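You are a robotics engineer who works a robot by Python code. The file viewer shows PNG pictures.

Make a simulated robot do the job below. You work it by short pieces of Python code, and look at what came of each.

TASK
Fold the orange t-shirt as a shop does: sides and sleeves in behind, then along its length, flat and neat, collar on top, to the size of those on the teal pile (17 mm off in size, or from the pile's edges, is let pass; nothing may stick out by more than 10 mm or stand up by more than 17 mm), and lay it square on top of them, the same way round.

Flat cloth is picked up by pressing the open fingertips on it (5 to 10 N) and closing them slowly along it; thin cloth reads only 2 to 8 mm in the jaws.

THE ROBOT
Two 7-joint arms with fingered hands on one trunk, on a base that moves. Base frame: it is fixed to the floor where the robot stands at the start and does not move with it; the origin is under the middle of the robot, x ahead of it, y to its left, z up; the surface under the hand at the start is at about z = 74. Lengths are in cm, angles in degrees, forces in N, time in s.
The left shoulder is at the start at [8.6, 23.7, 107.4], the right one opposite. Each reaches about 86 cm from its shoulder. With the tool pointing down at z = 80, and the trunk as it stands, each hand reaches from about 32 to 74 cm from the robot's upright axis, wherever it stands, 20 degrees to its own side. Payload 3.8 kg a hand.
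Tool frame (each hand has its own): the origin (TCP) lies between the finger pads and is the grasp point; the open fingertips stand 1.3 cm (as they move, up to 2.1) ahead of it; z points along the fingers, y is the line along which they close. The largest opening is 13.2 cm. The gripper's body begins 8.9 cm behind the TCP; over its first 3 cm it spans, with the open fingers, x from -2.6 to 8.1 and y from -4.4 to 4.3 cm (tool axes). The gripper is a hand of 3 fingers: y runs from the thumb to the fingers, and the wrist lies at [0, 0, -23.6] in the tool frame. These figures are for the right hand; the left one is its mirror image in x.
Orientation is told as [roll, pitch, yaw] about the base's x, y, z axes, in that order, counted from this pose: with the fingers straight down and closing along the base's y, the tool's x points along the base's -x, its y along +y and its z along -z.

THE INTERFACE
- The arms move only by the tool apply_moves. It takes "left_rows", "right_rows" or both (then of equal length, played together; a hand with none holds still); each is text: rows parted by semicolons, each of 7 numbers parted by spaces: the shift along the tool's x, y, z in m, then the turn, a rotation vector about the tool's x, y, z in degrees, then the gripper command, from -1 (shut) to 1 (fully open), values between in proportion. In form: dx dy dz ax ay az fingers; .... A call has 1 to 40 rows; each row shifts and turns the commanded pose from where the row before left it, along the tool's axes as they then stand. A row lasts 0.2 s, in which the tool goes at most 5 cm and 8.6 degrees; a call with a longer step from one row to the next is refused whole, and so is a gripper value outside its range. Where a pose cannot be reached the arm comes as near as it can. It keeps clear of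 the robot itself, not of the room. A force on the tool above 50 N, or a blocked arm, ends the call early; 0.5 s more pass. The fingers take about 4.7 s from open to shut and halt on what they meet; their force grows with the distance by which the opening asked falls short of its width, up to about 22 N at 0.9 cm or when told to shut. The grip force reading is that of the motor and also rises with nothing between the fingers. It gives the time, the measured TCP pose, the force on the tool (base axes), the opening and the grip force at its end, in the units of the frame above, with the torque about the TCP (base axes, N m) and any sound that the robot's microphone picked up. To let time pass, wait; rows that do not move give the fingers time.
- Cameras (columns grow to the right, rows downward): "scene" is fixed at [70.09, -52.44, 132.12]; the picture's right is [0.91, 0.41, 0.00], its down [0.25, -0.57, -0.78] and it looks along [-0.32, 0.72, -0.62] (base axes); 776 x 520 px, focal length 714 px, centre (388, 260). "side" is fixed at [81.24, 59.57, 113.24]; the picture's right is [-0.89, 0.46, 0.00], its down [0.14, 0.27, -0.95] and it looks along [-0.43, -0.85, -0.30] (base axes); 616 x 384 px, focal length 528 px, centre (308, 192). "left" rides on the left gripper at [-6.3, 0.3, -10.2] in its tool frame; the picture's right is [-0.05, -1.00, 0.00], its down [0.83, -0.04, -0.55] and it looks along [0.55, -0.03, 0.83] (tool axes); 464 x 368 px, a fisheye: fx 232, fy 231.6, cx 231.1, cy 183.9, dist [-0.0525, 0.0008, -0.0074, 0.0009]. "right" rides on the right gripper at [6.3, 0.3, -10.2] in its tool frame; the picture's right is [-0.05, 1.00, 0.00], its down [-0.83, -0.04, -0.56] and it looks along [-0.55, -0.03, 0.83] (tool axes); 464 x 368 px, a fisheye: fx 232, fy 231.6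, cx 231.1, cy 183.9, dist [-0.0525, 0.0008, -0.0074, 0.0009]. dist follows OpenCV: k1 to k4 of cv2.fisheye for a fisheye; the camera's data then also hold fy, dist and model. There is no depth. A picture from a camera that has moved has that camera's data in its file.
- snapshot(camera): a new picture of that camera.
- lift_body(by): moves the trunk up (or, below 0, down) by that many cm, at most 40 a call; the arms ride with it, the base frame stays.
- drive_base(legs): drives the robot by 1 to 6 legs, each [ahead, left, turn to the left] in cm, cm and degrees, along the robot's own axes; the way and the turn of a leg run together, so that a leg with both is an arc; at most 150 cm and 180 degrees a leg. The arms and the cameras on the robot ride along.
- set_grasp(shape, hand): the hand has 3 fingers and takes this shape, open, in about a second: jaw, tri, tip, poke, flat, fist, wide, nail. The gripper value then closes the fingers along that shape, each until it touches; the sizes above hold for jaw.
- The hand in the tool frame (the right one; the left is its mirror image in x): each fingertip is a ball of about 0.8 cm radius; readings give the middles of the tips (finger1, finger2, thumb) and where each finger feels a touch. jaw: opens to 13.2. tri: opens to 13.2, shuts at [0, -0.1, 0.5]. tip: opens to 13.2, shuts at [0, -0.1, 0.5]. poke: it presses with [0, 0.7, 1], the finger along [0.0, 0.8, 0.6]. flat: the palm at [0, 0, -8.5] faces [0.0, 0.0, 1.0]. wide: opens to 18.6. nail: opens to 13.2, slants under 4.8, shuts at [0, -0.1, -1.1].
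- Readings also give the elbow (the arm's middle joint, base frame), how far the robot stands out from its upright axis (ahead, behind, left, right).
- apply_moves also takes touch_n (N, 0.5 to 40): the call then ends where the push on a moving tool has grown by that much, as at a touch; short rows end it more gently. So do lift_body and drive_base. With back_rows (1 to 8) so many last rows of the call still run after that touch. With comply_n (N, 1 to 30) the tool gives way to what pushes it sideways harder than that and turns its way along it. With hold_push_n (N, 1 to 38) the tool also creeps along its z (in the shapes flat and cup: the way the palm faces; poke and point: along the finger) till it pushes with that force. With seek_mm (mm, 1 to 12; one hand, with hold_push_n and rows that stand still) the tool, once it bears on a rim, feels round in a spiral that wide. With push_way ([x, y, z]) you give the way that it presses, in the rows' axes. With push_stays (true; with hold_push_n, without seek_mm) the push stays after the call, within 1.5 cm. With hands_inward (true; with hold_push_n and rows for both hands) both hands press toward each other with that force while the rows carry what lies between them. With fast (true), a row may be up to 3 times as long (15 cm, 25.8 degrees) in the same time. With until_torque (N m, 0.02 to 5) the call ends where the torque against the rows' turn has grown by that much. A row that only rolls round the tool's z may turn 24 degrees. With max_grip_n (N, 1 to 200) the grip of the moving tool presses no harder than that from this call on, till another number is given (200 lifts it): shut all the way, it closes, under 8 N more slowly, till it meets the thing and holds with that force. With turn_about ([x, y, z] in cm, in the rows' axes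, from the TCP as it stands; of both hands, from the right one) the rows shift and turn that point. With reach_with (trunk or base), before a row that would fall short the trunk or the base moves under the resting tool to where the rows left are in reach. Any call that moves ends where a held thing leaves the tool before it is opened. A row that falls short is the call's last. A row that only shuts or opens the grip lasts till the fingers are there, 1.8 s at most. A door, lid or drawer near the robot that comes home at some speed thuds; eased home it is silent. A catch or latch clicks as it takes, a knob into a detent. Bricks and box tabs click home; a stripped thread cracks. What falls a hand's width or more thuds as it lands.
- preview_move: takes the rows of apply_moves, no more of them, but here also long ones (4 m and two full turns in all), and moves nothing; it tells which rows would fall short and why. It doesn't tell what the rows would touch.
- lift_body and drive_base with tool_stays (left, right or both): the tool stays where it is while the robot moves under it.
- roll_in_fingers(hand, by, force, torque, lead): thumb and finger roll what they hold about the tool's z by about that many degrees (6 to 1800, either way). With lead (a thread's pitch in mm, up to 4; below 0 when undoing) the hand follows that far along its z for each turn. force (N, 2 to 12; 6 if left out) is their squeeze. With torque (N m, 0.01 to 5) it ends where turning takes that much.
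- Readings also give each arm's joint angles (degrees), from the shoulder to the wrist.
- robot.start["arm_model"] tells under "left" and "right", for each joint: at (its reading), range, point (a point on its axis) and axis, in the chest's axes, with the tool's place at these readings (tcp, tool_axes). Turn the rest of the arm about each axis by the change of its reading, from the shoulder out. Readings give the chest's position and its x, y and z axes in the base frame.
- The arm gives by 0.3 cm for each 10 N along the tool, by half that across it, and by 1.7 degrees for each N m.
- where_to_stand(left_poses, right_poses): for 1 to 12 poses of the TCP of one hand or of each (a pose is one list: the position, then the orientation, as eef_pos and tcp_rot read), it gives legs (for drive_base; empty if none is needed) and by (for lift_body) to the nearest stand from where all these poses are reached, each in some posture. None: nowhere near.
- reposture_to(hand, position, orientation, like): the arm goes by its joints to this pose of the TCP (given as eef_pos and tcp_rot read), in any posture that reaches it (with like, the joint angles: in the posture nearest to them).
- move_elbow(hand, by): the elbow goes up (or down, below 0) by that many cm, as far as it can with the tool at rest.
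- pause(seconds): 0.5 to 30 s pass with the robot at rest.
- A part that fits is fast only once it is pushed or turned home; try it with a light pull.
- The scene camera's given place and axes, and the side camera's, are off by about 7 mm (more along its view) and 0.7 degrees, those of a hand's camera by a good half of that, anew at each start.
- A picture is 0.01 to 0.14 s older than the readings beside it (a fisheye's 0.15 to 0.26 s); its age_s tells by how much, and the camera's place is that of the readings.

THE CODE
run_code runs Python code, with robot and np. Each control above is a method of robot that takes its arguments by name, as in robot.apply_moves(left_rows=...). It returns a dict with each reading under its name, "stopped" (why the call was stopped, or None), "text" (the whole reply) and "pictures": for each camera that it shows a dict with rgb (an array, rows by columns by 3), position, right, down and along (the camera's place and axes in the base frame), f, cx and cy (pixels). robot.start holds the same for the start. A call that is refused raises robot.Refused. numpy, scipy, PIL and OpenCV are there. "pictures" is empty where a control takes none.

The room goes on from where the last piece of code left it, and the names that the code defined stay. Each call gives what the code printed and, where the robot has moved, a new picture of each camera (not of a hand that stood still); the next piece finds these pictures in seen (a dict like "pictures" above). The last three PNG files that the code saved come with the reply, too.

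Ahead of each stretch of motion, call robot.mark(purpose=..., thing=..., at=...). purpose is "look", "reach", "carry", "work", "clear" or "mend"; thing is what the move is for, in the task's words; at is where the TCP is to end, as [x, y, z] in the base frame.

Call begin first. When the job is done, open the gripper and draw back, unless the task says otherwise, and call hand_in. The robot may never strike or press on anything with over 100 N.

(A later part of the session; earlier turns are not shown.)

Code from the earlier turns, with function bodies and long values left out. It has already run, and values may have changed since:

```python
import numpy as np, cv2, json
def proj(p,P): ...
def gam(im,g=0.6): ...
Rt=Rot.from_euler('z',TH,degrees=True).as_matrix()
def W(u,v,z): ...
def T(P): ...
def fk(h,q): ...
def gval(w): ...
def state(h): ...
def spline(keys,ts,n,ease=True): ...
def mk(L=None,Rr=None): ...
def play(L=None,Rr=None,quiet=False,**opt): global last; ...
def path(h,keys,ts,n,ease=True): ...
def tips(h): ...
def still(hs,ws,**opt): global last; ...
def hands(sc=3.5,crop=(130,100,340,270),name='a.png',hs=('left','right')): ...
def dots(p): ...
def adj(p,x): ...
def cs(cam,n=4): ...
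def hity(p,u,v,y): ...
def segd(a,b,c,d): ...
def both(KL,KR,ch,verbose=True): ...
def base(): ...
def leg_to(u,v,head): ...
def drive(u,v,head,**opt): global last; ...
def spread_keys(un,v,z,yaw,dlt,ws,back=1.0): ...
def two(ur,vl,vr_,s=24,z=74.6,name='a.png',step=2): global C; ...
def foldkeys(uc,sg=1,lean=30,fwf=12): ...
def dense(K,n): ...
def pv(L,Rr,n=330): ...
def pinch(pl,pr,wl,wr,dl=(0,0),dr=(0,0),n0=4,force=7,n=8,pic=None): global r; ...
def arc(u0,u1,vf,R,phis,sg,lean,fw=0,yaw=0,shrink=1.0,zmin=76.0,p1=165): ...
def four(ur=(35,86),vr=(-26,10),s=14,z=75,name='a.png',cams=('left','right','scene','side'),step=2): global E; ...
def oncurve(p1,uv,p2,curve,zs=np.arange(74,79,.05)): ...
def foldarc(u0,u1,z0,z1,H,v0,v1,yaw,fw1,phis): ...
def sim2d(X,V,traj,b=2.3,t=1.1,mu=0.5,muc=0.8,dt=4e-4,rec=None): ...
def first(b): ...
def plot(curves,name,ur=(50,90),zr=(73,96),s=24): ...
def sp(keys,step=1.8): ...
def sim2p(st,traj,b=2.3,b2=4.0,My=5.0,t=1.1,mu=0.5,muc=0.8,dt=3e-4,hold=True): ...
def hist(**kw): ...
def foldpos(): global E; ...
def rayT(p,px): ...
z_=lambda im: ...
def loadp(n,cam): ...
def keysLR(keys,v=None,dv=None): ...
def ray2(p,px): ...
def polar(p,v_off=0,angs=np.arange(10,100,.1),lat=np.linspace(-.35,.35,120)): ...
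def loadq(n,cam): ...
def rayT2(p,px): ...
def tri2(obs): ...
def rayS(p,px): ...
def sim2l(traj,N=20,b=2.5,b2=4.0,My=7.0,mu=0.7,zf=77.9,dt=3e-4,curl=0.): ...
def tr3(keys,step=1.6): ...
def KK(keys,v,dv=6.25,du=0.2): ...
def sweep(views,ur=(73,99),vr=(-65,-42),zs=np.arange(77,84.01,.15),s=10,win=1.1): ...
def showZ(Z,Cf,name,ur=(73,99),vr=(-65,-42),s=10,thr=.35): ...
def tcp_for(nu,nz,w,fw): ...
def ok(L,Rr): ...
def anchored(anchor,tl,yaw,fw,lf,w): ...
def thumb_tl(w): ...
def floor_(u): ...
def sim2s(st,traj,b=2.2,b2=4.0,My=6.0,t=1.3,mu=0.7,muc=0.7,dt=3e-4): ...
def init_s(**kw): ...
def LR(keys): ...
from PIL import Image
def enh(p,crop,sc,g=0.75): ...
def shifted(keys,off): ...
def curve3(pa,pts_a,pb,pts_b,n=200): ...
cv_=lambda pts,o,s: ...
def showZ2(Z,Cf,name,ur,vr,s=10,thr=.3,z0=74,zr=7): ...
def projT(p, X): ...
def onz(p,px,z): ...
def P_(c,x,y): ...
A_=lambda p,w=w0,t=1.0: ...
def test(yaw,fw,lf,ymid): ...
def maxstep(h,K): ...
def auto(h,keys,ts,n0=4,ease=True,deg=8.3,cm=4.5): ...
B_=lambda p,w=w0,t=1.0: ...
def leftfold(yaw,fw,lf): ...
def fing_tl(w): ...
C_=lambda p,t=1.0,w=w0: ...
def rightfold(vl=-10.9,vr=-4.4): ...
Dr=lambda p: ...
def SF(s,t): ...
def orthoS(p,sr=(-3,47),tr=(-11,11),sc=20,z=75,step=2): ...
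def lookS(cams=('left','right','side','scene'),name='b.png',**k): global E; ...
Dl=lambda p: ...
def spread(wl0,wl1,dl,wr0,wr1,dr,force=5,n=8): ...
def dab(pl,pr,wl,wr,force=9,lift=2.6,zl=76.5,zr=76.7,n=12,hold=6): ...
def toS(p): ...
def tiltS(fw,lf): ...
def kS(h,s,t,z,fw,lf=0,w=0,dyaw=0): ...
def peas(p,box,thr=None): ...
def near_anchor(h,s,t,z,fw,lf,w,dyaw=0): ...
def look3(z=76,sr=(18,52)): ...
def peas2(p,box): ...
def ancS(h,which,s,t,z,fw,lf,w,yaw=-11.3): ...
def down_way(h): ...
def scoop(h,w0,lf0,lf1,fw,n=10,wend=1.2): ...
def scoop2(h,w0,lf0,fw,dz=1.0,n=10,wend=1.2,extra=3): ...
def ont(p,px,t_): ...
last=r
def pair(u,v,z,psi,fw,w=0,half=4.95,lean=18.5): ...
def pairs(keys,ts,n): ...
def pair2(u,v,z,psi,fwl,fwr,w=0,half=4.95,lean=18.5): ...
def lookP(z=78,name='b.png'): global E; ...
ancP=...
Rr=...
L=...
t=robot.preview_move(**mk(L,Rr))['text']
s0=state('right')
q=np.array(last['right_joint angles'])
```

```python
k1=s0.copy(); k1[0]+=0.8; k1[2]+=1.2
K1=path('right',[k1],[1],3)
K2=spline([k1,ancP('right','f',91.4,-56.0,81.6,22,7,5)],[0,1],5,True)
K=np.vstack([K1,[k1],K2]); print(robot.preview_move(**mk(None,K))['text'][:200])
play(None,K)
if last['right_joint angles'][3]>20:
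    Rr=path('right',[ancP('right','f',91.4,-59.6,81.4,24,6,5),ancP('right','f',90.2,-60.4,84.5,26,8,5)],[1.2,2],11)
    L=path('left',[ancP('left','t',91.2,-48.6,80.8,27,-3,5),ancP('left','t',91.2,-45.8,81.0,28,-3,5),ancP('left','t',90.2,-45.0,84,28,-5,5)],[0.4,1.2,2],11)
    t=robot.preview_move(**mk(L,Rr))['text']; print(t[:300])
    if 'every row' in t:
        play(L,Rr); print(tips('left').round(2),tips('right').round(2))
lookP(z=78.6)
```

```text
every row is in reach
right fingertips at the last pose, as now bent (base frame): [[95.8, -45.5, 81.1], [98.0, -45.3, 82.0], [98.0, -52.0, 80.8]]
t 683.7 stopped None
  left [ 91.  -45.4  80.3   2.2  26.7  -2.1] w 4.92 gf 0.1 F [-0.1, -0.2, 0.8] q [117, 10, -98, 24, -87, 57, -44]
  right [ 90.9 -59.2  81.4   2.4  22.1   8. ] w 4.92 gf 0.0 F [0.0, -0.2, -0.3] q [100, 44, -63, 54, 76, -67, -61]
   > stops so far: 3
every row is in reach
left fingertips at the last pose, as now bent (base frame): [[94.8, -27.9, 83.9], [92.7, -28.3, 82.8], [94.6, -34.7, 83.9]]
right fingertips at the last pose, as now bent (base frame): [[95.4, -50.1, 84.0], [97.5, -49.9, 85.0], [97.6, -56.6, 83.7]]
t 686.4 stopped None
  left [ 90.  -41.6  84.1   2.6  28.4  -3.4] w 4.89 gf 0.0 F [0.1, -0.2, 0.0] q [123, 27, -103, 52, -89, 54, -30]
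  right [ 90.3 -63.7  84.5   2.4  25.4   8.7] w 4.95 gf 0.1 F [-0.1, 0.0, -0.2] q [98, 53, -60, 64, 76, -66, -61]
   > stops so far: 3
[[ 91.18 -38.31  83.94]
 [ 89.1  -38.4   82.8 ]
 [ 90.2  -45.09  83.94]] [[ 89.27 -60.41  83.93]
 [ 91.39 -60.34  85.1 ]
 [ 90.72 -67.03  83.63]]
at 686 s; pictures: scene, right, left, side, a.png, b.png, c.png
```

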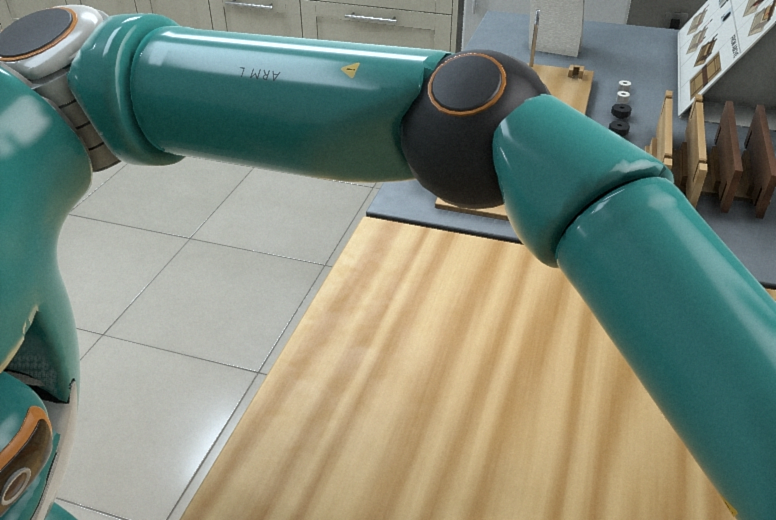

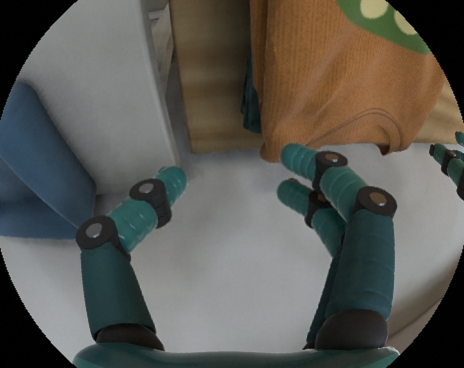

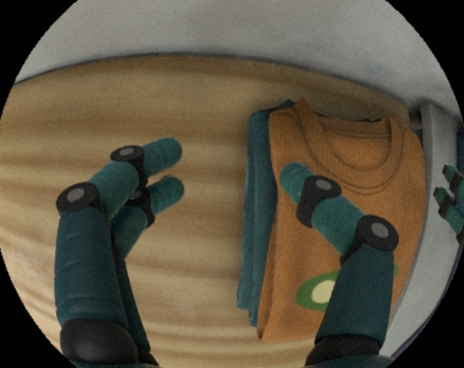

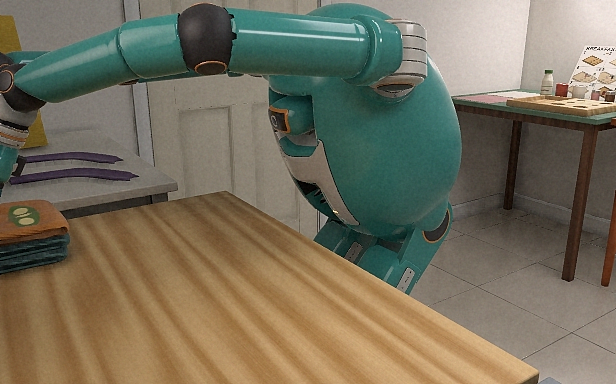

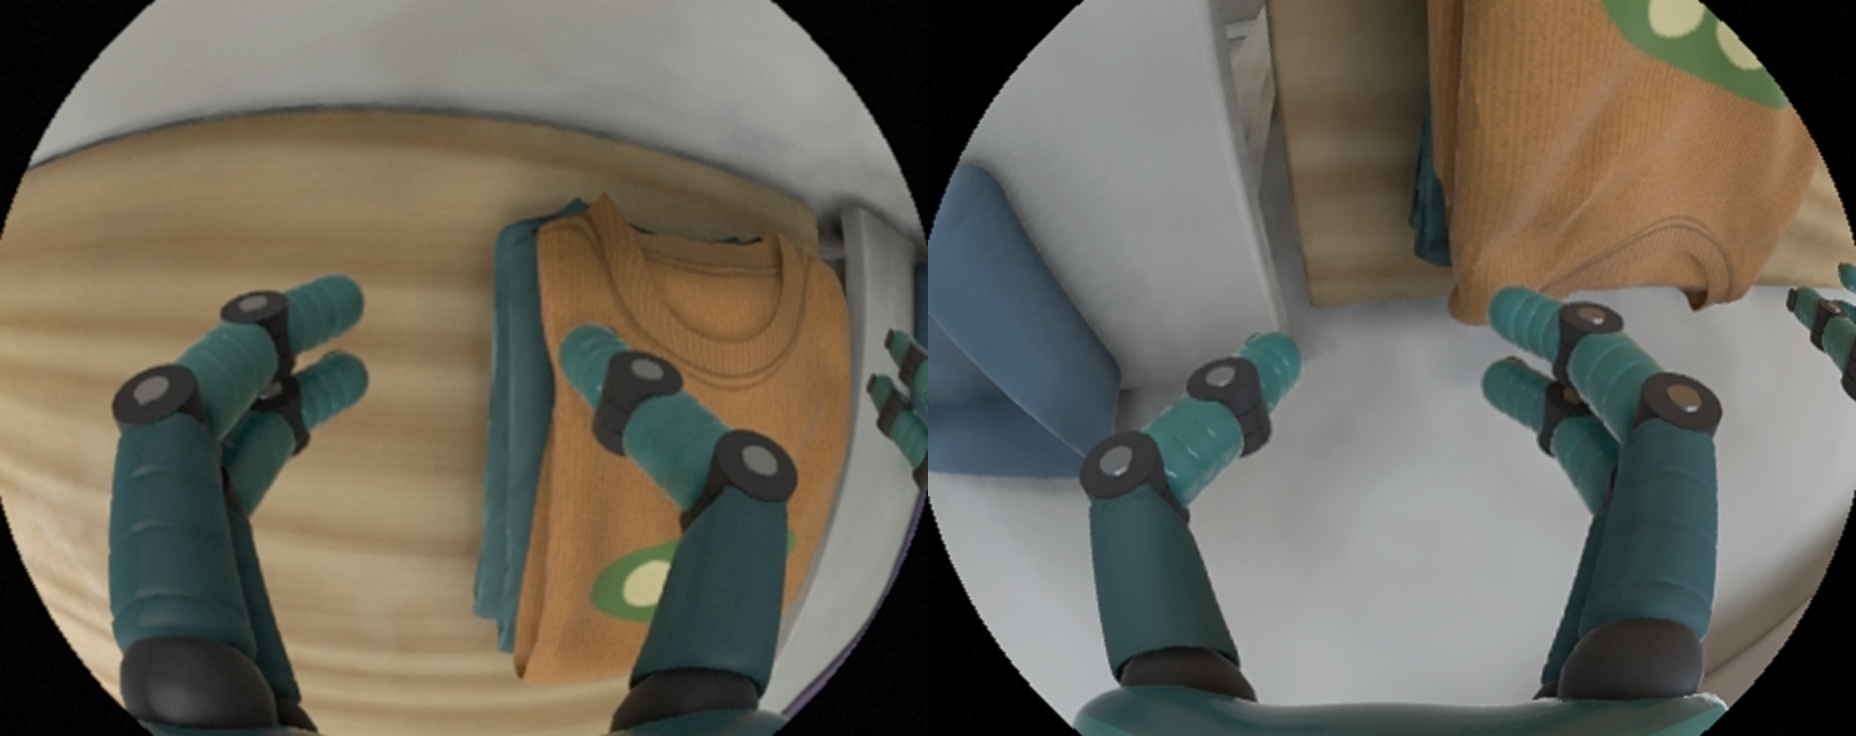

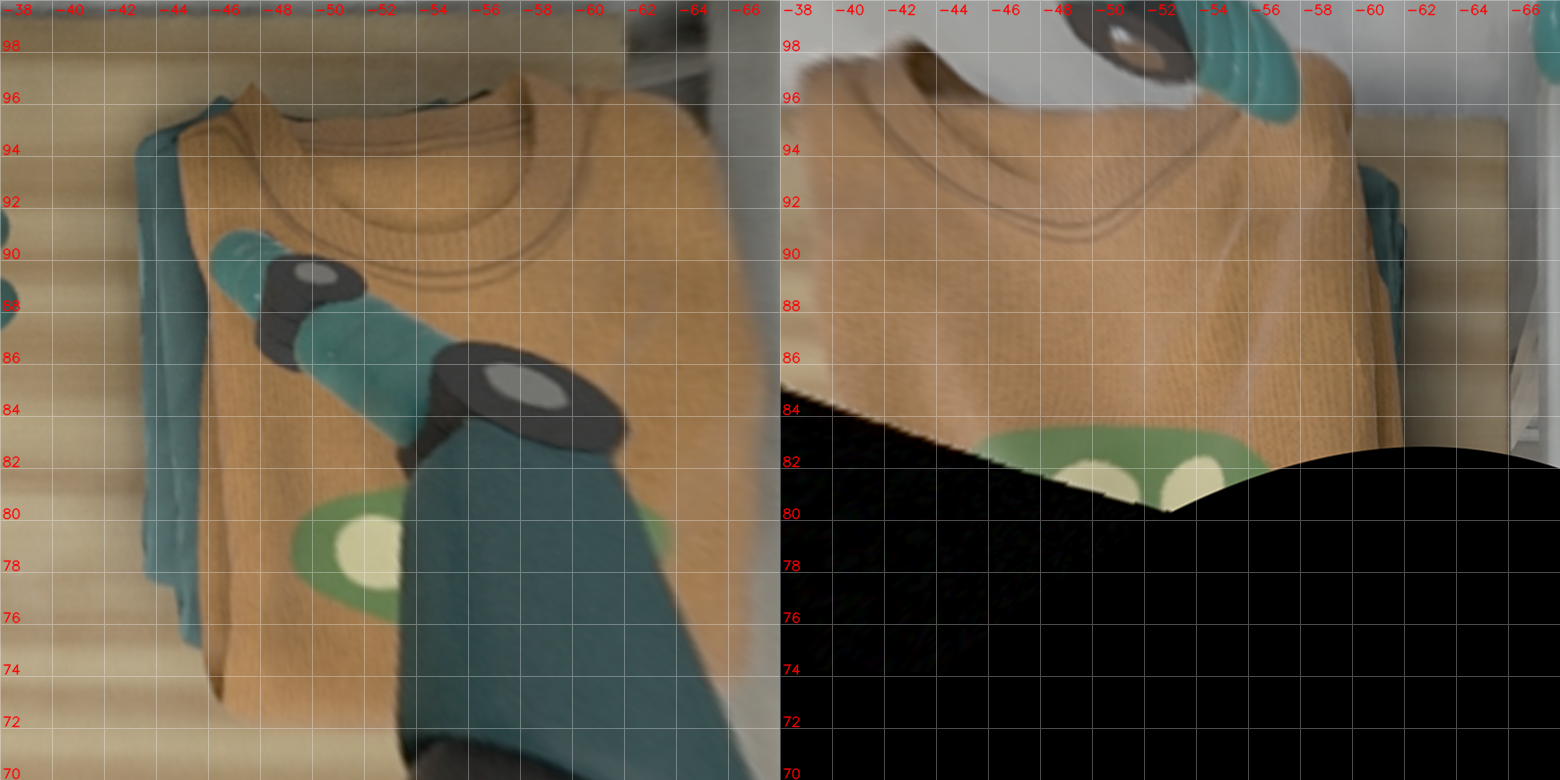

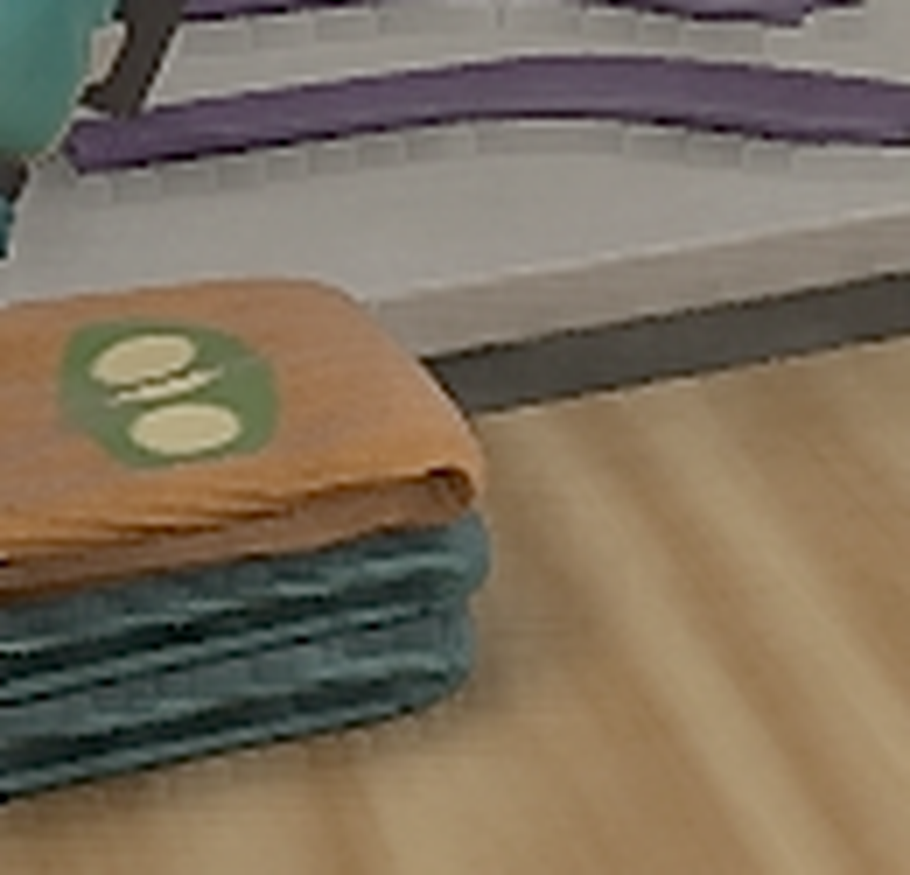

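```python
E={c:cs(c,12) for c in ('left','right','side')}; V1=dict(E)
Image.fromarray(np.array(enh(E['left'],(225,80,445,350),5,g=.6))).save('a.png')
Image.fromarray(np.array(enh(E['right'],(225,0,464,180),6.5,g=.7))).save('b.png')
print(T(E['left']['position']),T(E['right']['position']))
```

```text
[ 90.66 -40.36  96.07] [ 80.25 -64.86  90.9 ]
at 686 s; pictures: a.png, b.png
```

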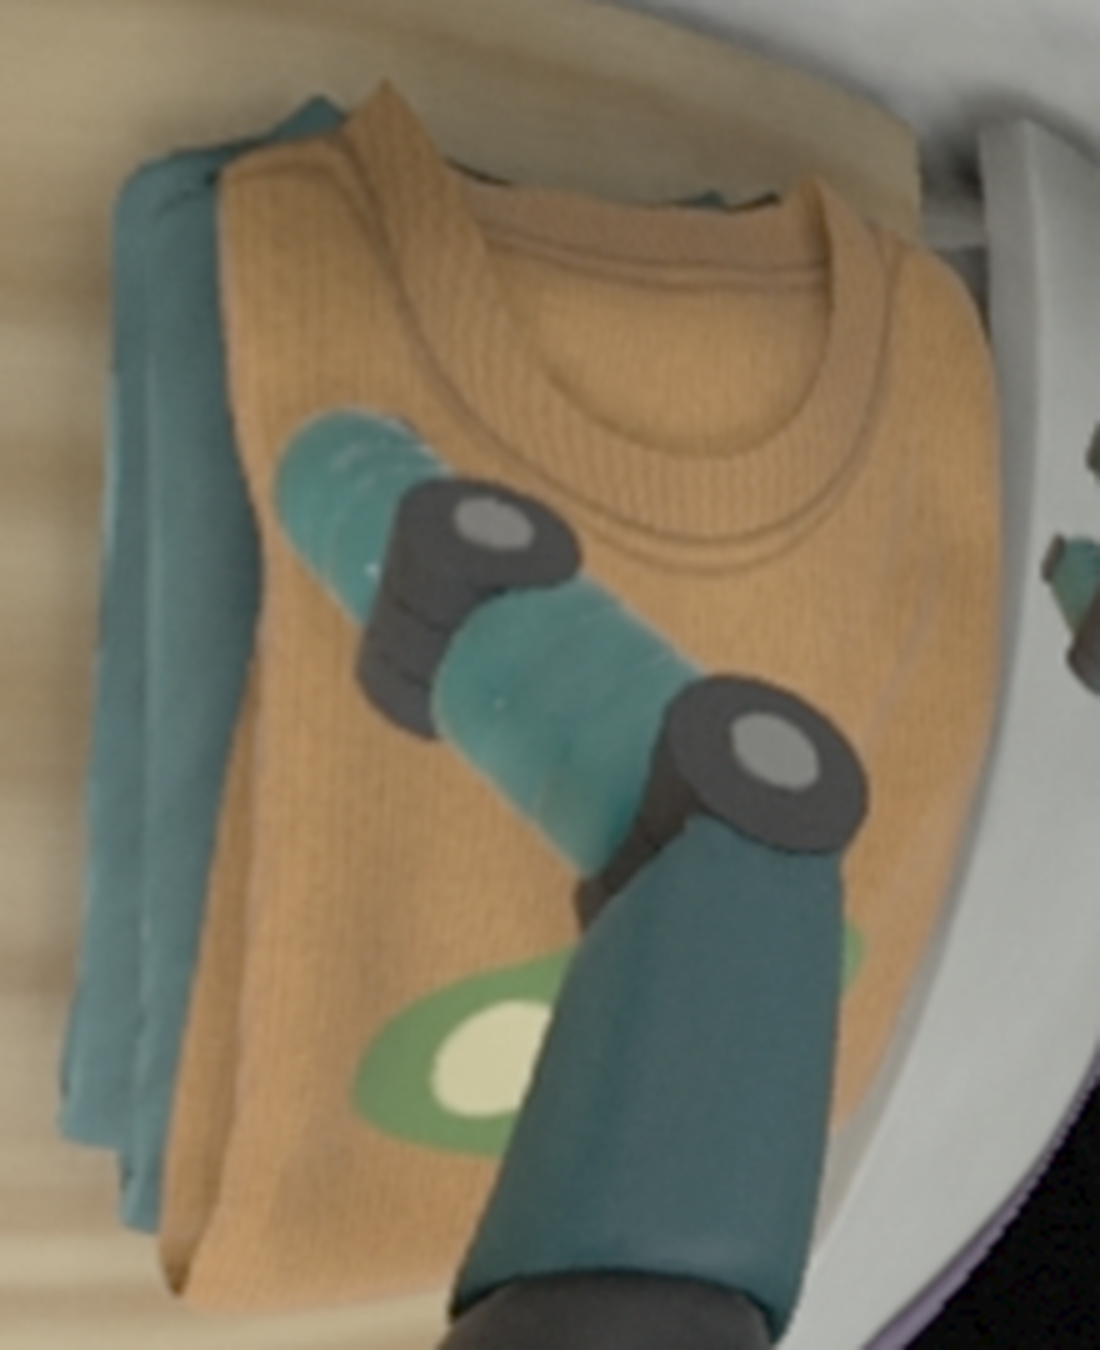

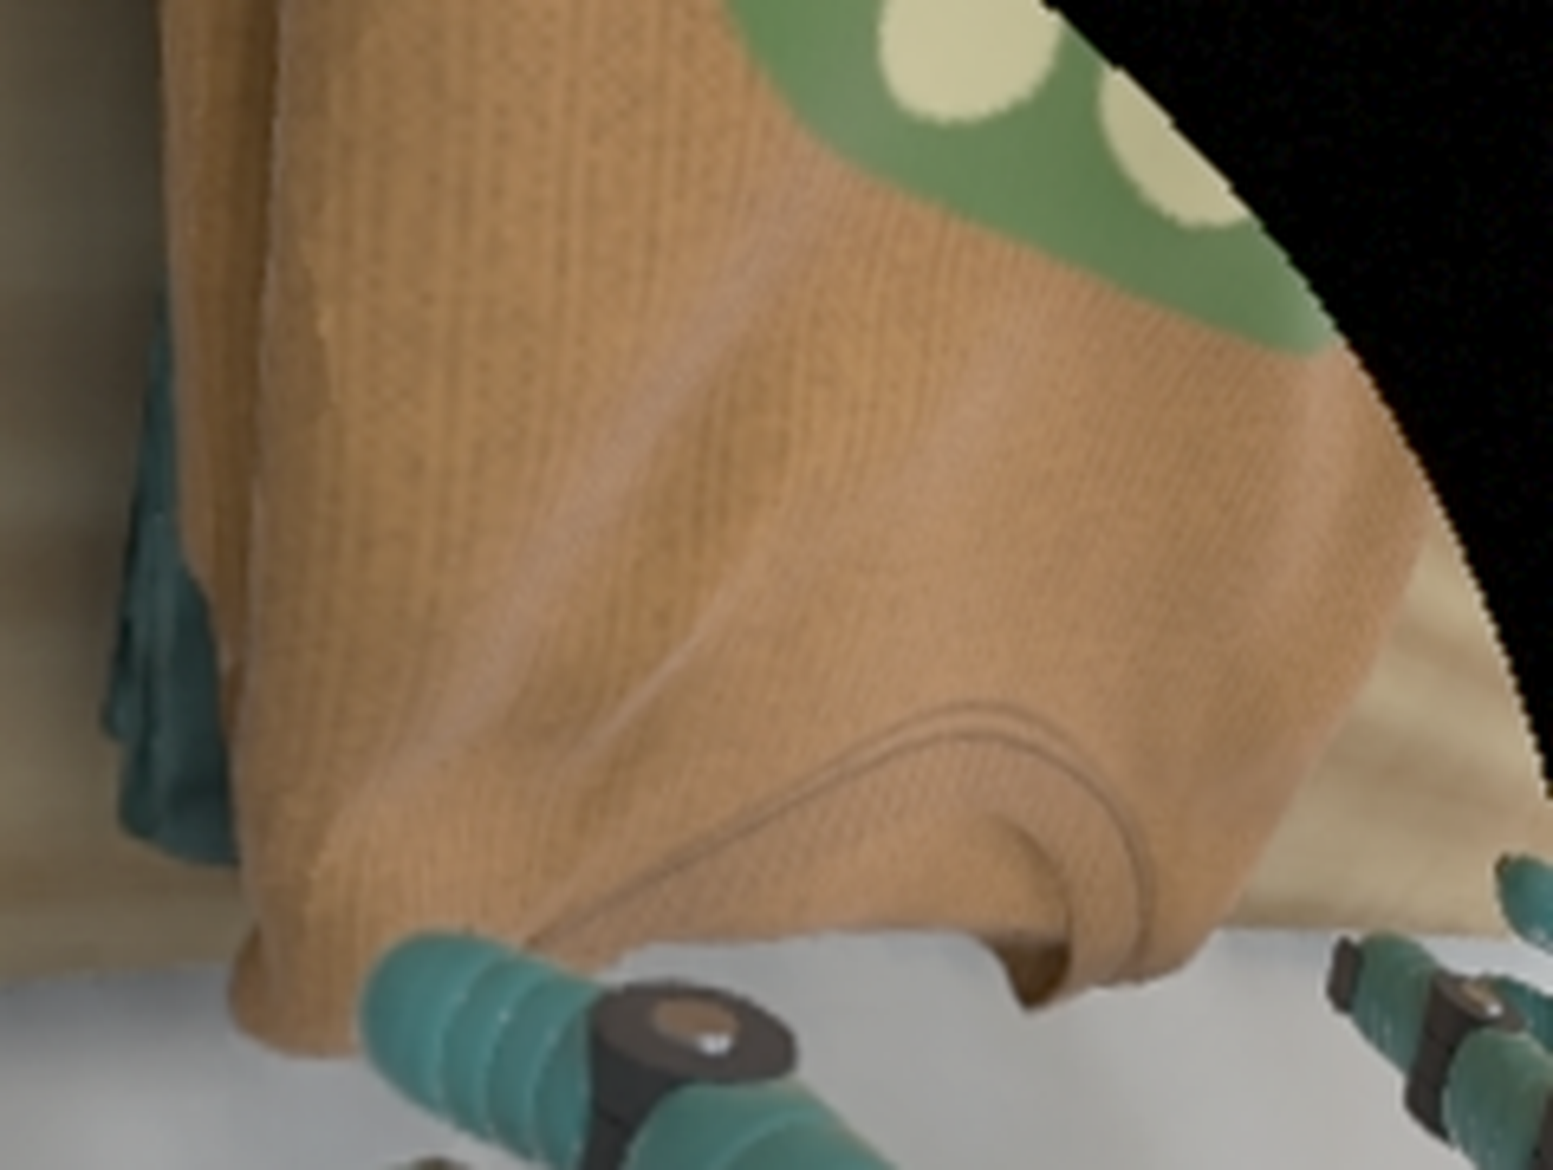

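```python
cl=lambda pts: cv_(pts,(225-.4,80-.4),5); cr=lambda pts: cv_(pts,(225-.42,0-.42),6.5)
print('left tip',tri2([(E['left'],cl([(385,82)])[0]),(E['right'],cr([(1030,1010)])[0])]))
seamL=cl([(340,150),(375,220),(405,300),(450,400),(520,480),(590,535),(650,563),(710,575),(770,560),(830,505),(868,430),(888,330),(900,260)])
seamR=cr([(1150,950),(1152,880),(1125,790),(1070,730),(985,703),(900,725),(800,780),(700,835),(600,895),(530,940)])
for x,e in curve3(E['right'],seamR,E['left'],seamL): print(x,e)
print('shoulder silhouettes')
silL=cl([(900,240),(950,265),(980,320),(998,400),(1000,520),(1000,660),(980,780),(940,920),(880,1060)])
for x,e in curve3(E['right'],cr([(330,1055),(300,950),(315,850),(330,700),(330,500),(330,300)]),E['left'],silL): print(x,e)
print('teal right shoulder',[onz(E['right'],cr([(190,860)])[0],z).round(1) for z in (76,76.5,77,77.5)])
print('teal left tip',[onz(E['left'],cl([(320,98)])[0],z).round(1) for z in (76,76.5,77,77.5)])
```

```text
left tip (array([ 95.8, -46.7,  80.6]), [0.25, 0.25])
[ 92.4 -46.9  81.8] [0.0, 0.0]
[ 90.8 -48.1  81.8] [0.0, 0.0]
[ 89.6 -49.8  81.6] [0.22, 0.22]
[ 89.3 -50.6  80.9] [0.26, 0.26]
[ 89.7 -51.   79.8] [0.02, 0.02]
[ 92.6 -49.2  77.1] [0.01, 0.01]
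[ 96.  -48.5  74.9] [0.01, 0.01]
[ 90.6 -56.   81.3] [0.01, 0.01]
[ 91.6 -56.9  81.2] [0.01, 0.01]
[ 92.6 -57.5  81. ] [0.02, 0.02]
shoulder silhouettes
[ 92.5 -60.3  82.4] [0.01, 0.01]
[ 91.  -60.8  82.2] [0.01, 0.01]
[ 89.4 -61.   82.4] [0.0, 0.0]
[ 87.6 -61.2  82.5] [0.02, 0.02]
[ 85.7 -61.5  82.4] [0.02, 0.02]
[ 84.2 -61.6  82.3] [0.02, 0.02]
teal right shoulder [array([ 96.3, -60. ,  76. ]), array([ 95.7, -60.2,  76.5]), array([ 95.2, -60.3,  77. ]), array([ 94.7, -60.5,  77.5])]
teal left tip [array([ 97.1, -47.4,  76. ]), array([ 96.9, -47.2,  76.5]), array([ 96.8, -47.1,  77. ]), array([ 96.6, -46.9,  77.5])]
at 686 s; pictures: none, as the robot has not moved
```

```python
robot.mark(purpose="look",thing="orange t-shirt on the pile (height and edges)",at=[float(x) for x in W(84,-31,79)])
L=auto('left',[[87,-35,84.5,45,20,-15,7],[84,-31,79.3,90,8,-25,9]],[1,2],n0=16)
Rr=path('right',[[88,-64,86.5,45,20,14,4],[85.5,-63,85.5,90,12,18,4]],[1,2],len(L))
t=robot.preview_move(**mk(L,Rr))['text']; print(len(L),t[:300],maxstep('right',Rr))
if 'every row' in t:
    play(L,Rr)
    E={c:cs(c,12) for c in ('left','right','side')}; V2=dict(E)
    Image.fromarray(np.array(enh(E['left'],(0,0,464,368),3.6,g=.65))).save('a.png')
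    Image.fromarray(np.array(enh(E['right'],(0,0,464,368),3.6,g=.7))).save('b.png')
    print(T(E['left']['position']),T(E['right']['position']))
```

```text
16 every row is in reach
left fingertips at the last pose, as now bent (base frame): [[83.6, -21.1, 77.9], [83.8, -23.2, 78.9], [90.3, -21.2, 79.4]]
right fingertips at the last pose, as now bent (base frame): [[89.0, -54.4, 84.0], [88.7, -52.1, 84.7], [95.3, -52.7, 85.8]] (np.float64(0.5293983909676486), np.float64(6.630734101543025))
t 690.0 stopped None
  left [ 83.9 -31.   79.3  89.9   7.8 -25. ] w 8.85 gf 0.0 F [-0.1, 0.2, 0.4] q [110, 49, -91, 61, -60, 55, 26]
  right [ 85.5 -63.   85.5  90.3  11.9  18.5] w 3.99 gf 0.1 F [0.3, 0.0, 0.1] q [98, 55, -58, 61, 93, -76, -156]
   > stops so far: 3
[ 82.48 -21.04  85.9 ] [ 83.34 -72.11  92.96]
at 690 s; pictures: scene, right, left, side, a.png, b.png
```

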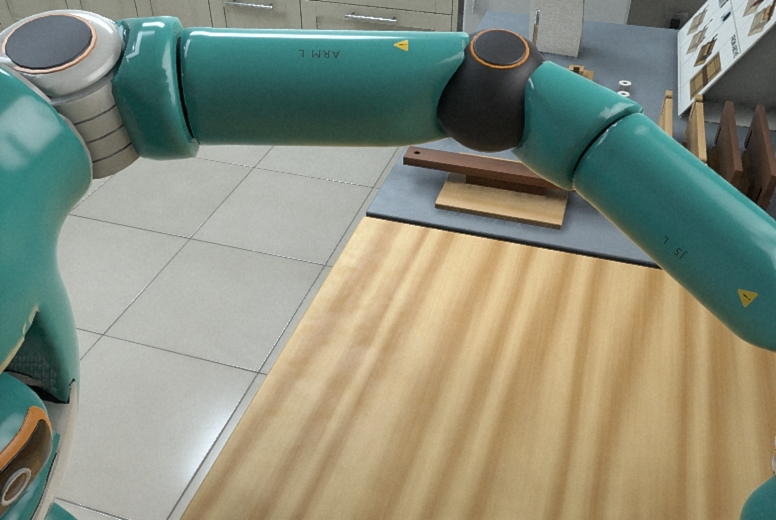

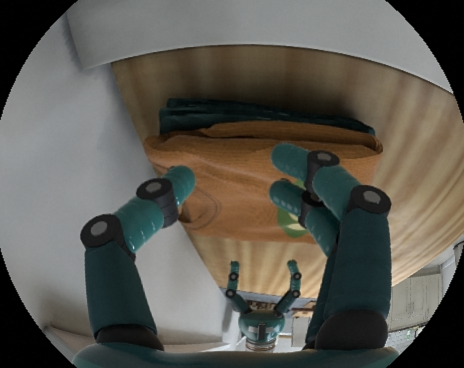

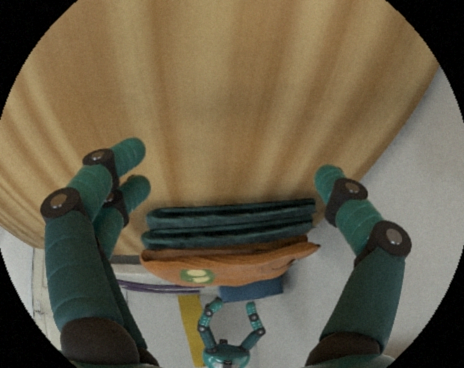

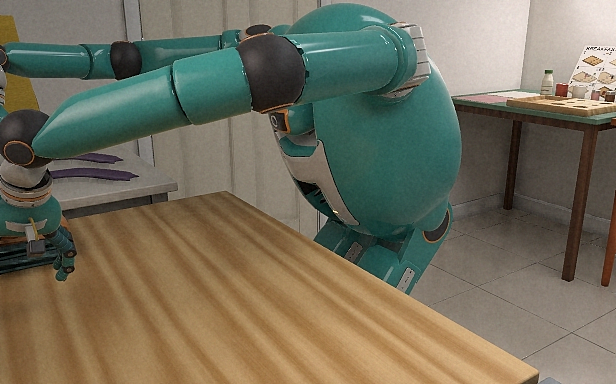

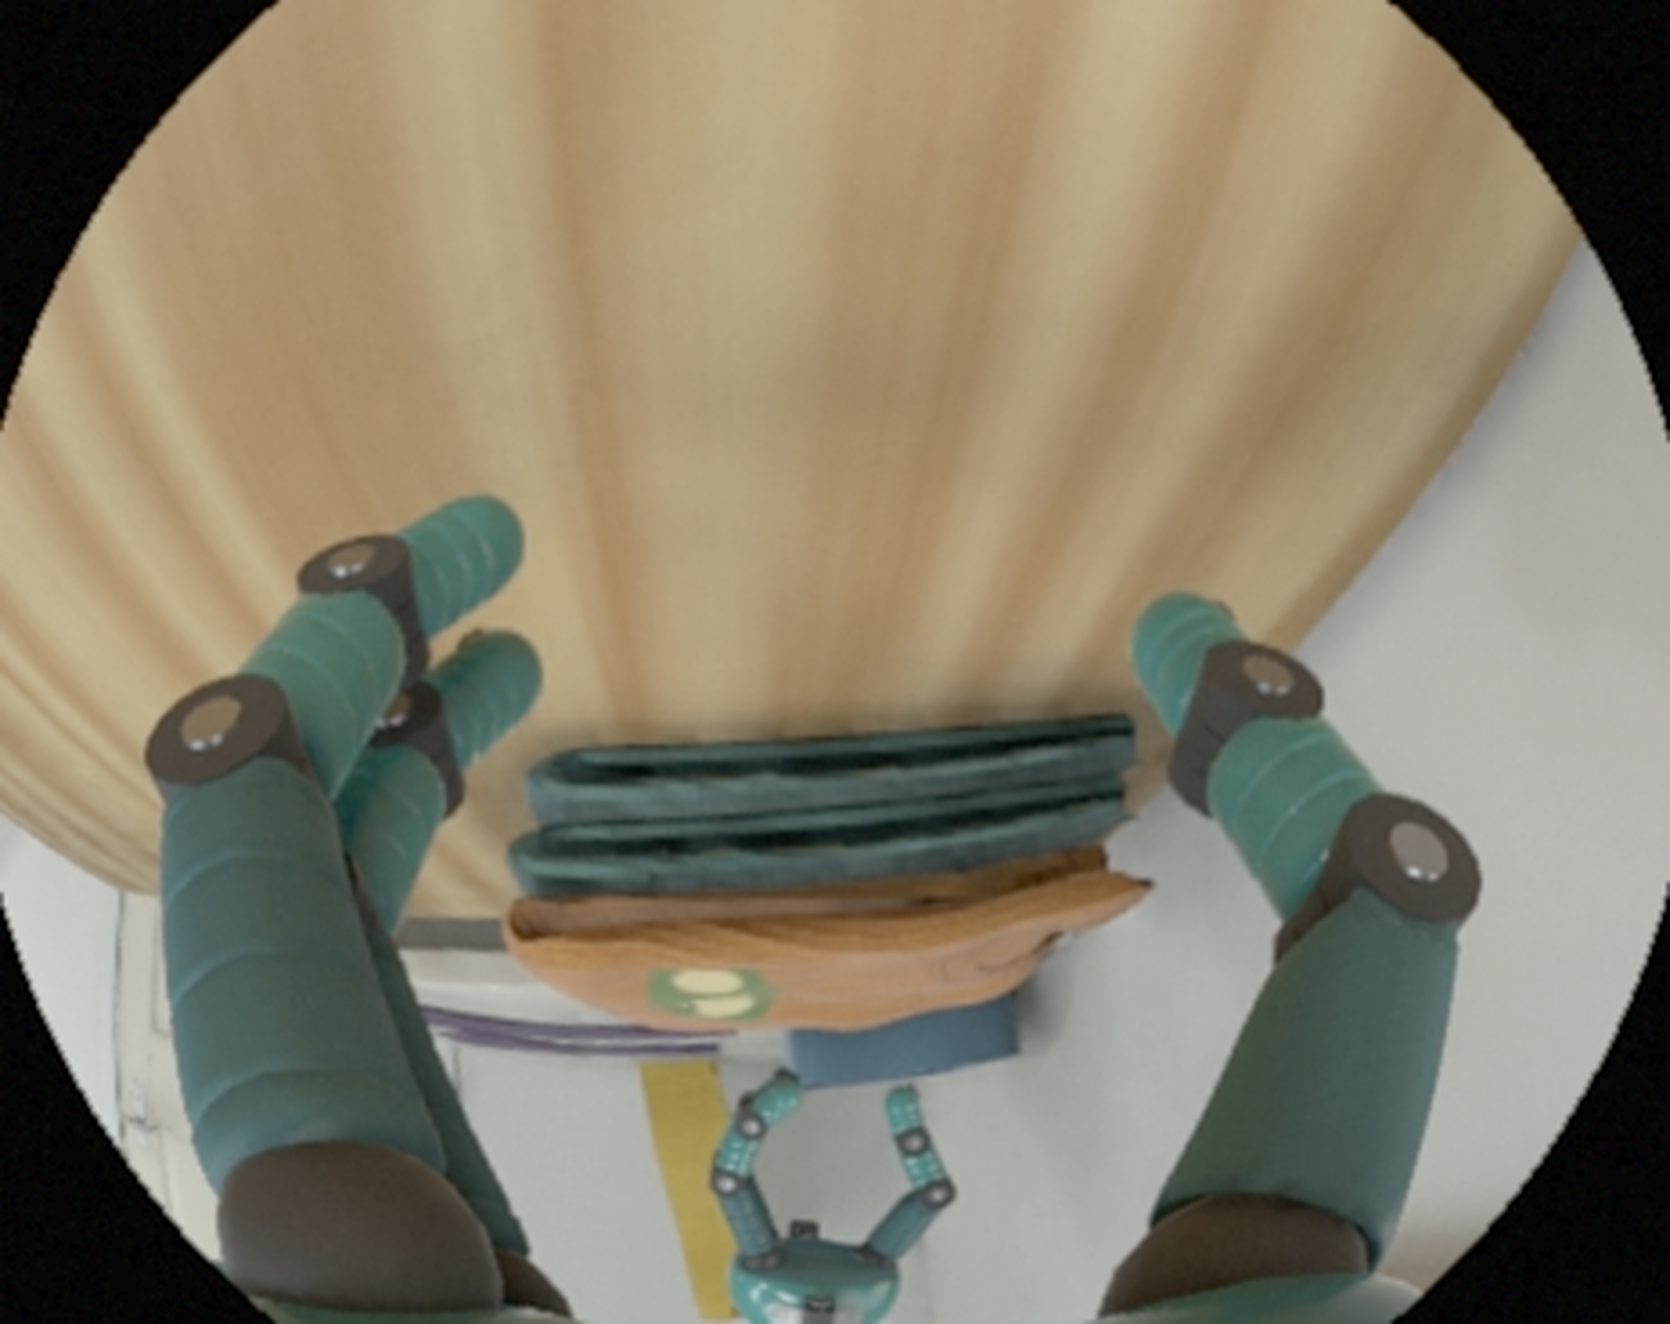

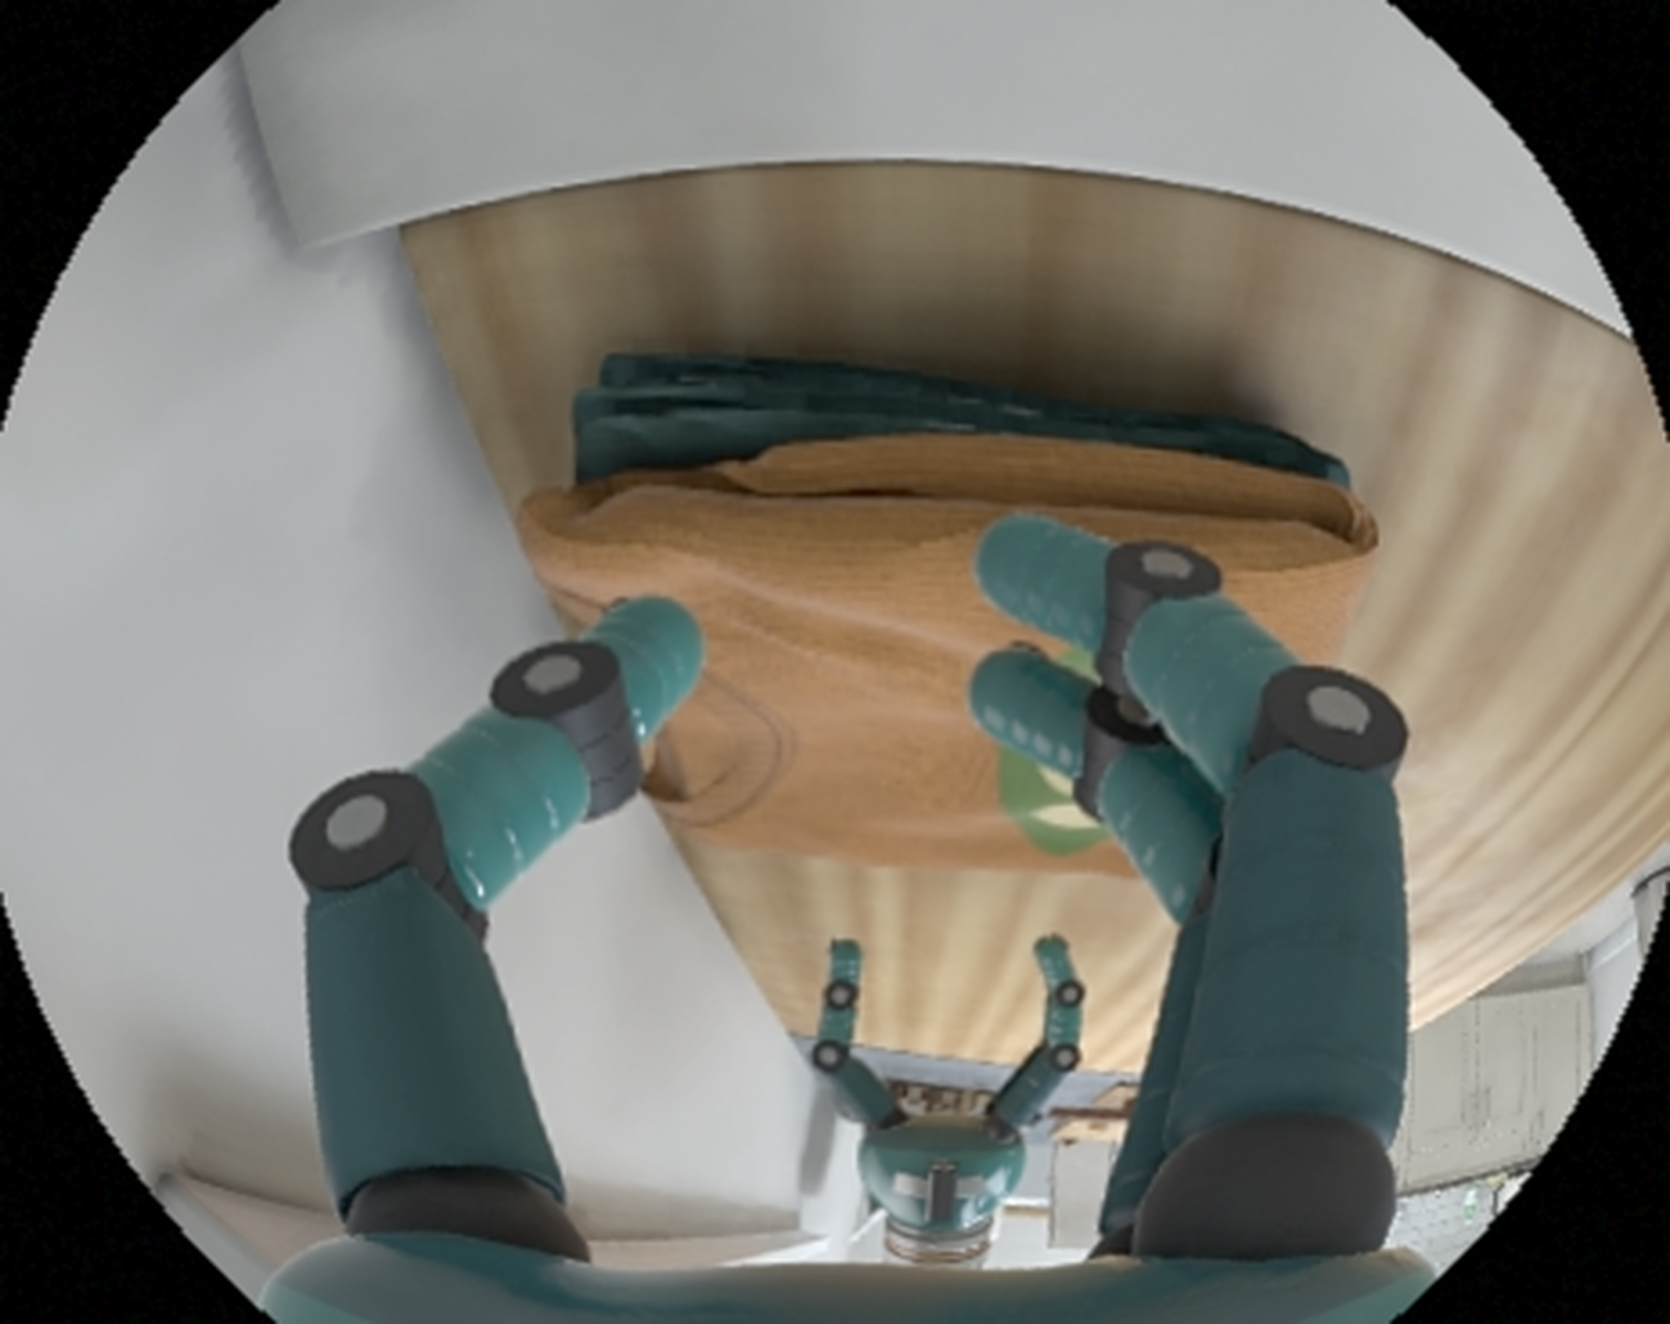

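```python
def elev(p,v0,ur=(71,99),zr=(73,85),s=55,g=.65,slope=0.04):
    us=ur[0]+(np.arange(int((ur[1]-ur[0])*s))+.5)/s; zs=zr[1]-(np.arange(int((zr[1]-zr[0])*s))+.5)/s
    Zg,U=np.meshgrid(zs,us,indexing='ij')
    uv=proj(p,np.stack([U,v0+slope*(U-85),Zg],-1)@Rt.T).astype(np.float32)
    im=cv2.remap(gam(p['rgb'],g),uv[...,0],uv[...,1],cv2.INTER_CUBIC); ov=im.copy()
    for z in range(int(zr[0])+1,int(zr[1])): y=int((zr[1]-z)*s); cv2.line(ov,(0,y),(im.shape[1],y),(255,255,255),1)
    for u in range(ur[0]+1,ur[1],2): x=int((u-ur[0])*s); cv2.line(ov,(x,0),(x,im.shape[0]),(255,255,255),1)
    im=cv2.addWeighted(im,.72,ov,.28,0)
    for z in range(int(zr[0])+1,int(zr[1])): cv2.putText(im,str(z),(1,int((zr[1]-z)*s)+4),0,.5,(255,0,0),1,cv2.LINE_AA)
    for u in range(ur[0]+1,ur[1],2): cv2.putText(im,str(u),(int((u-ur[0])*s)-9,13),0,.5,(255,0,0),1,cv2.LINE_AA)
    return im
Image.fromarray(np.vstack([elev(E['left'],-45.0,zr=(73,83)),elev(E['left'],-59,zr=(77,85))])).save('a.png')
Image.fromarray(elev(E['right'],-61.5,zr=(73,85),g=.6)).save('b.png')
print(tips('right').round(1))
```

```text
[[ 82.9 -63.9  84.1]
 [ 82.8 -61.7  84.9]
 [ 88.4 -63.   85.7]]
at 690 s; pictures: a.png, b.png
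```

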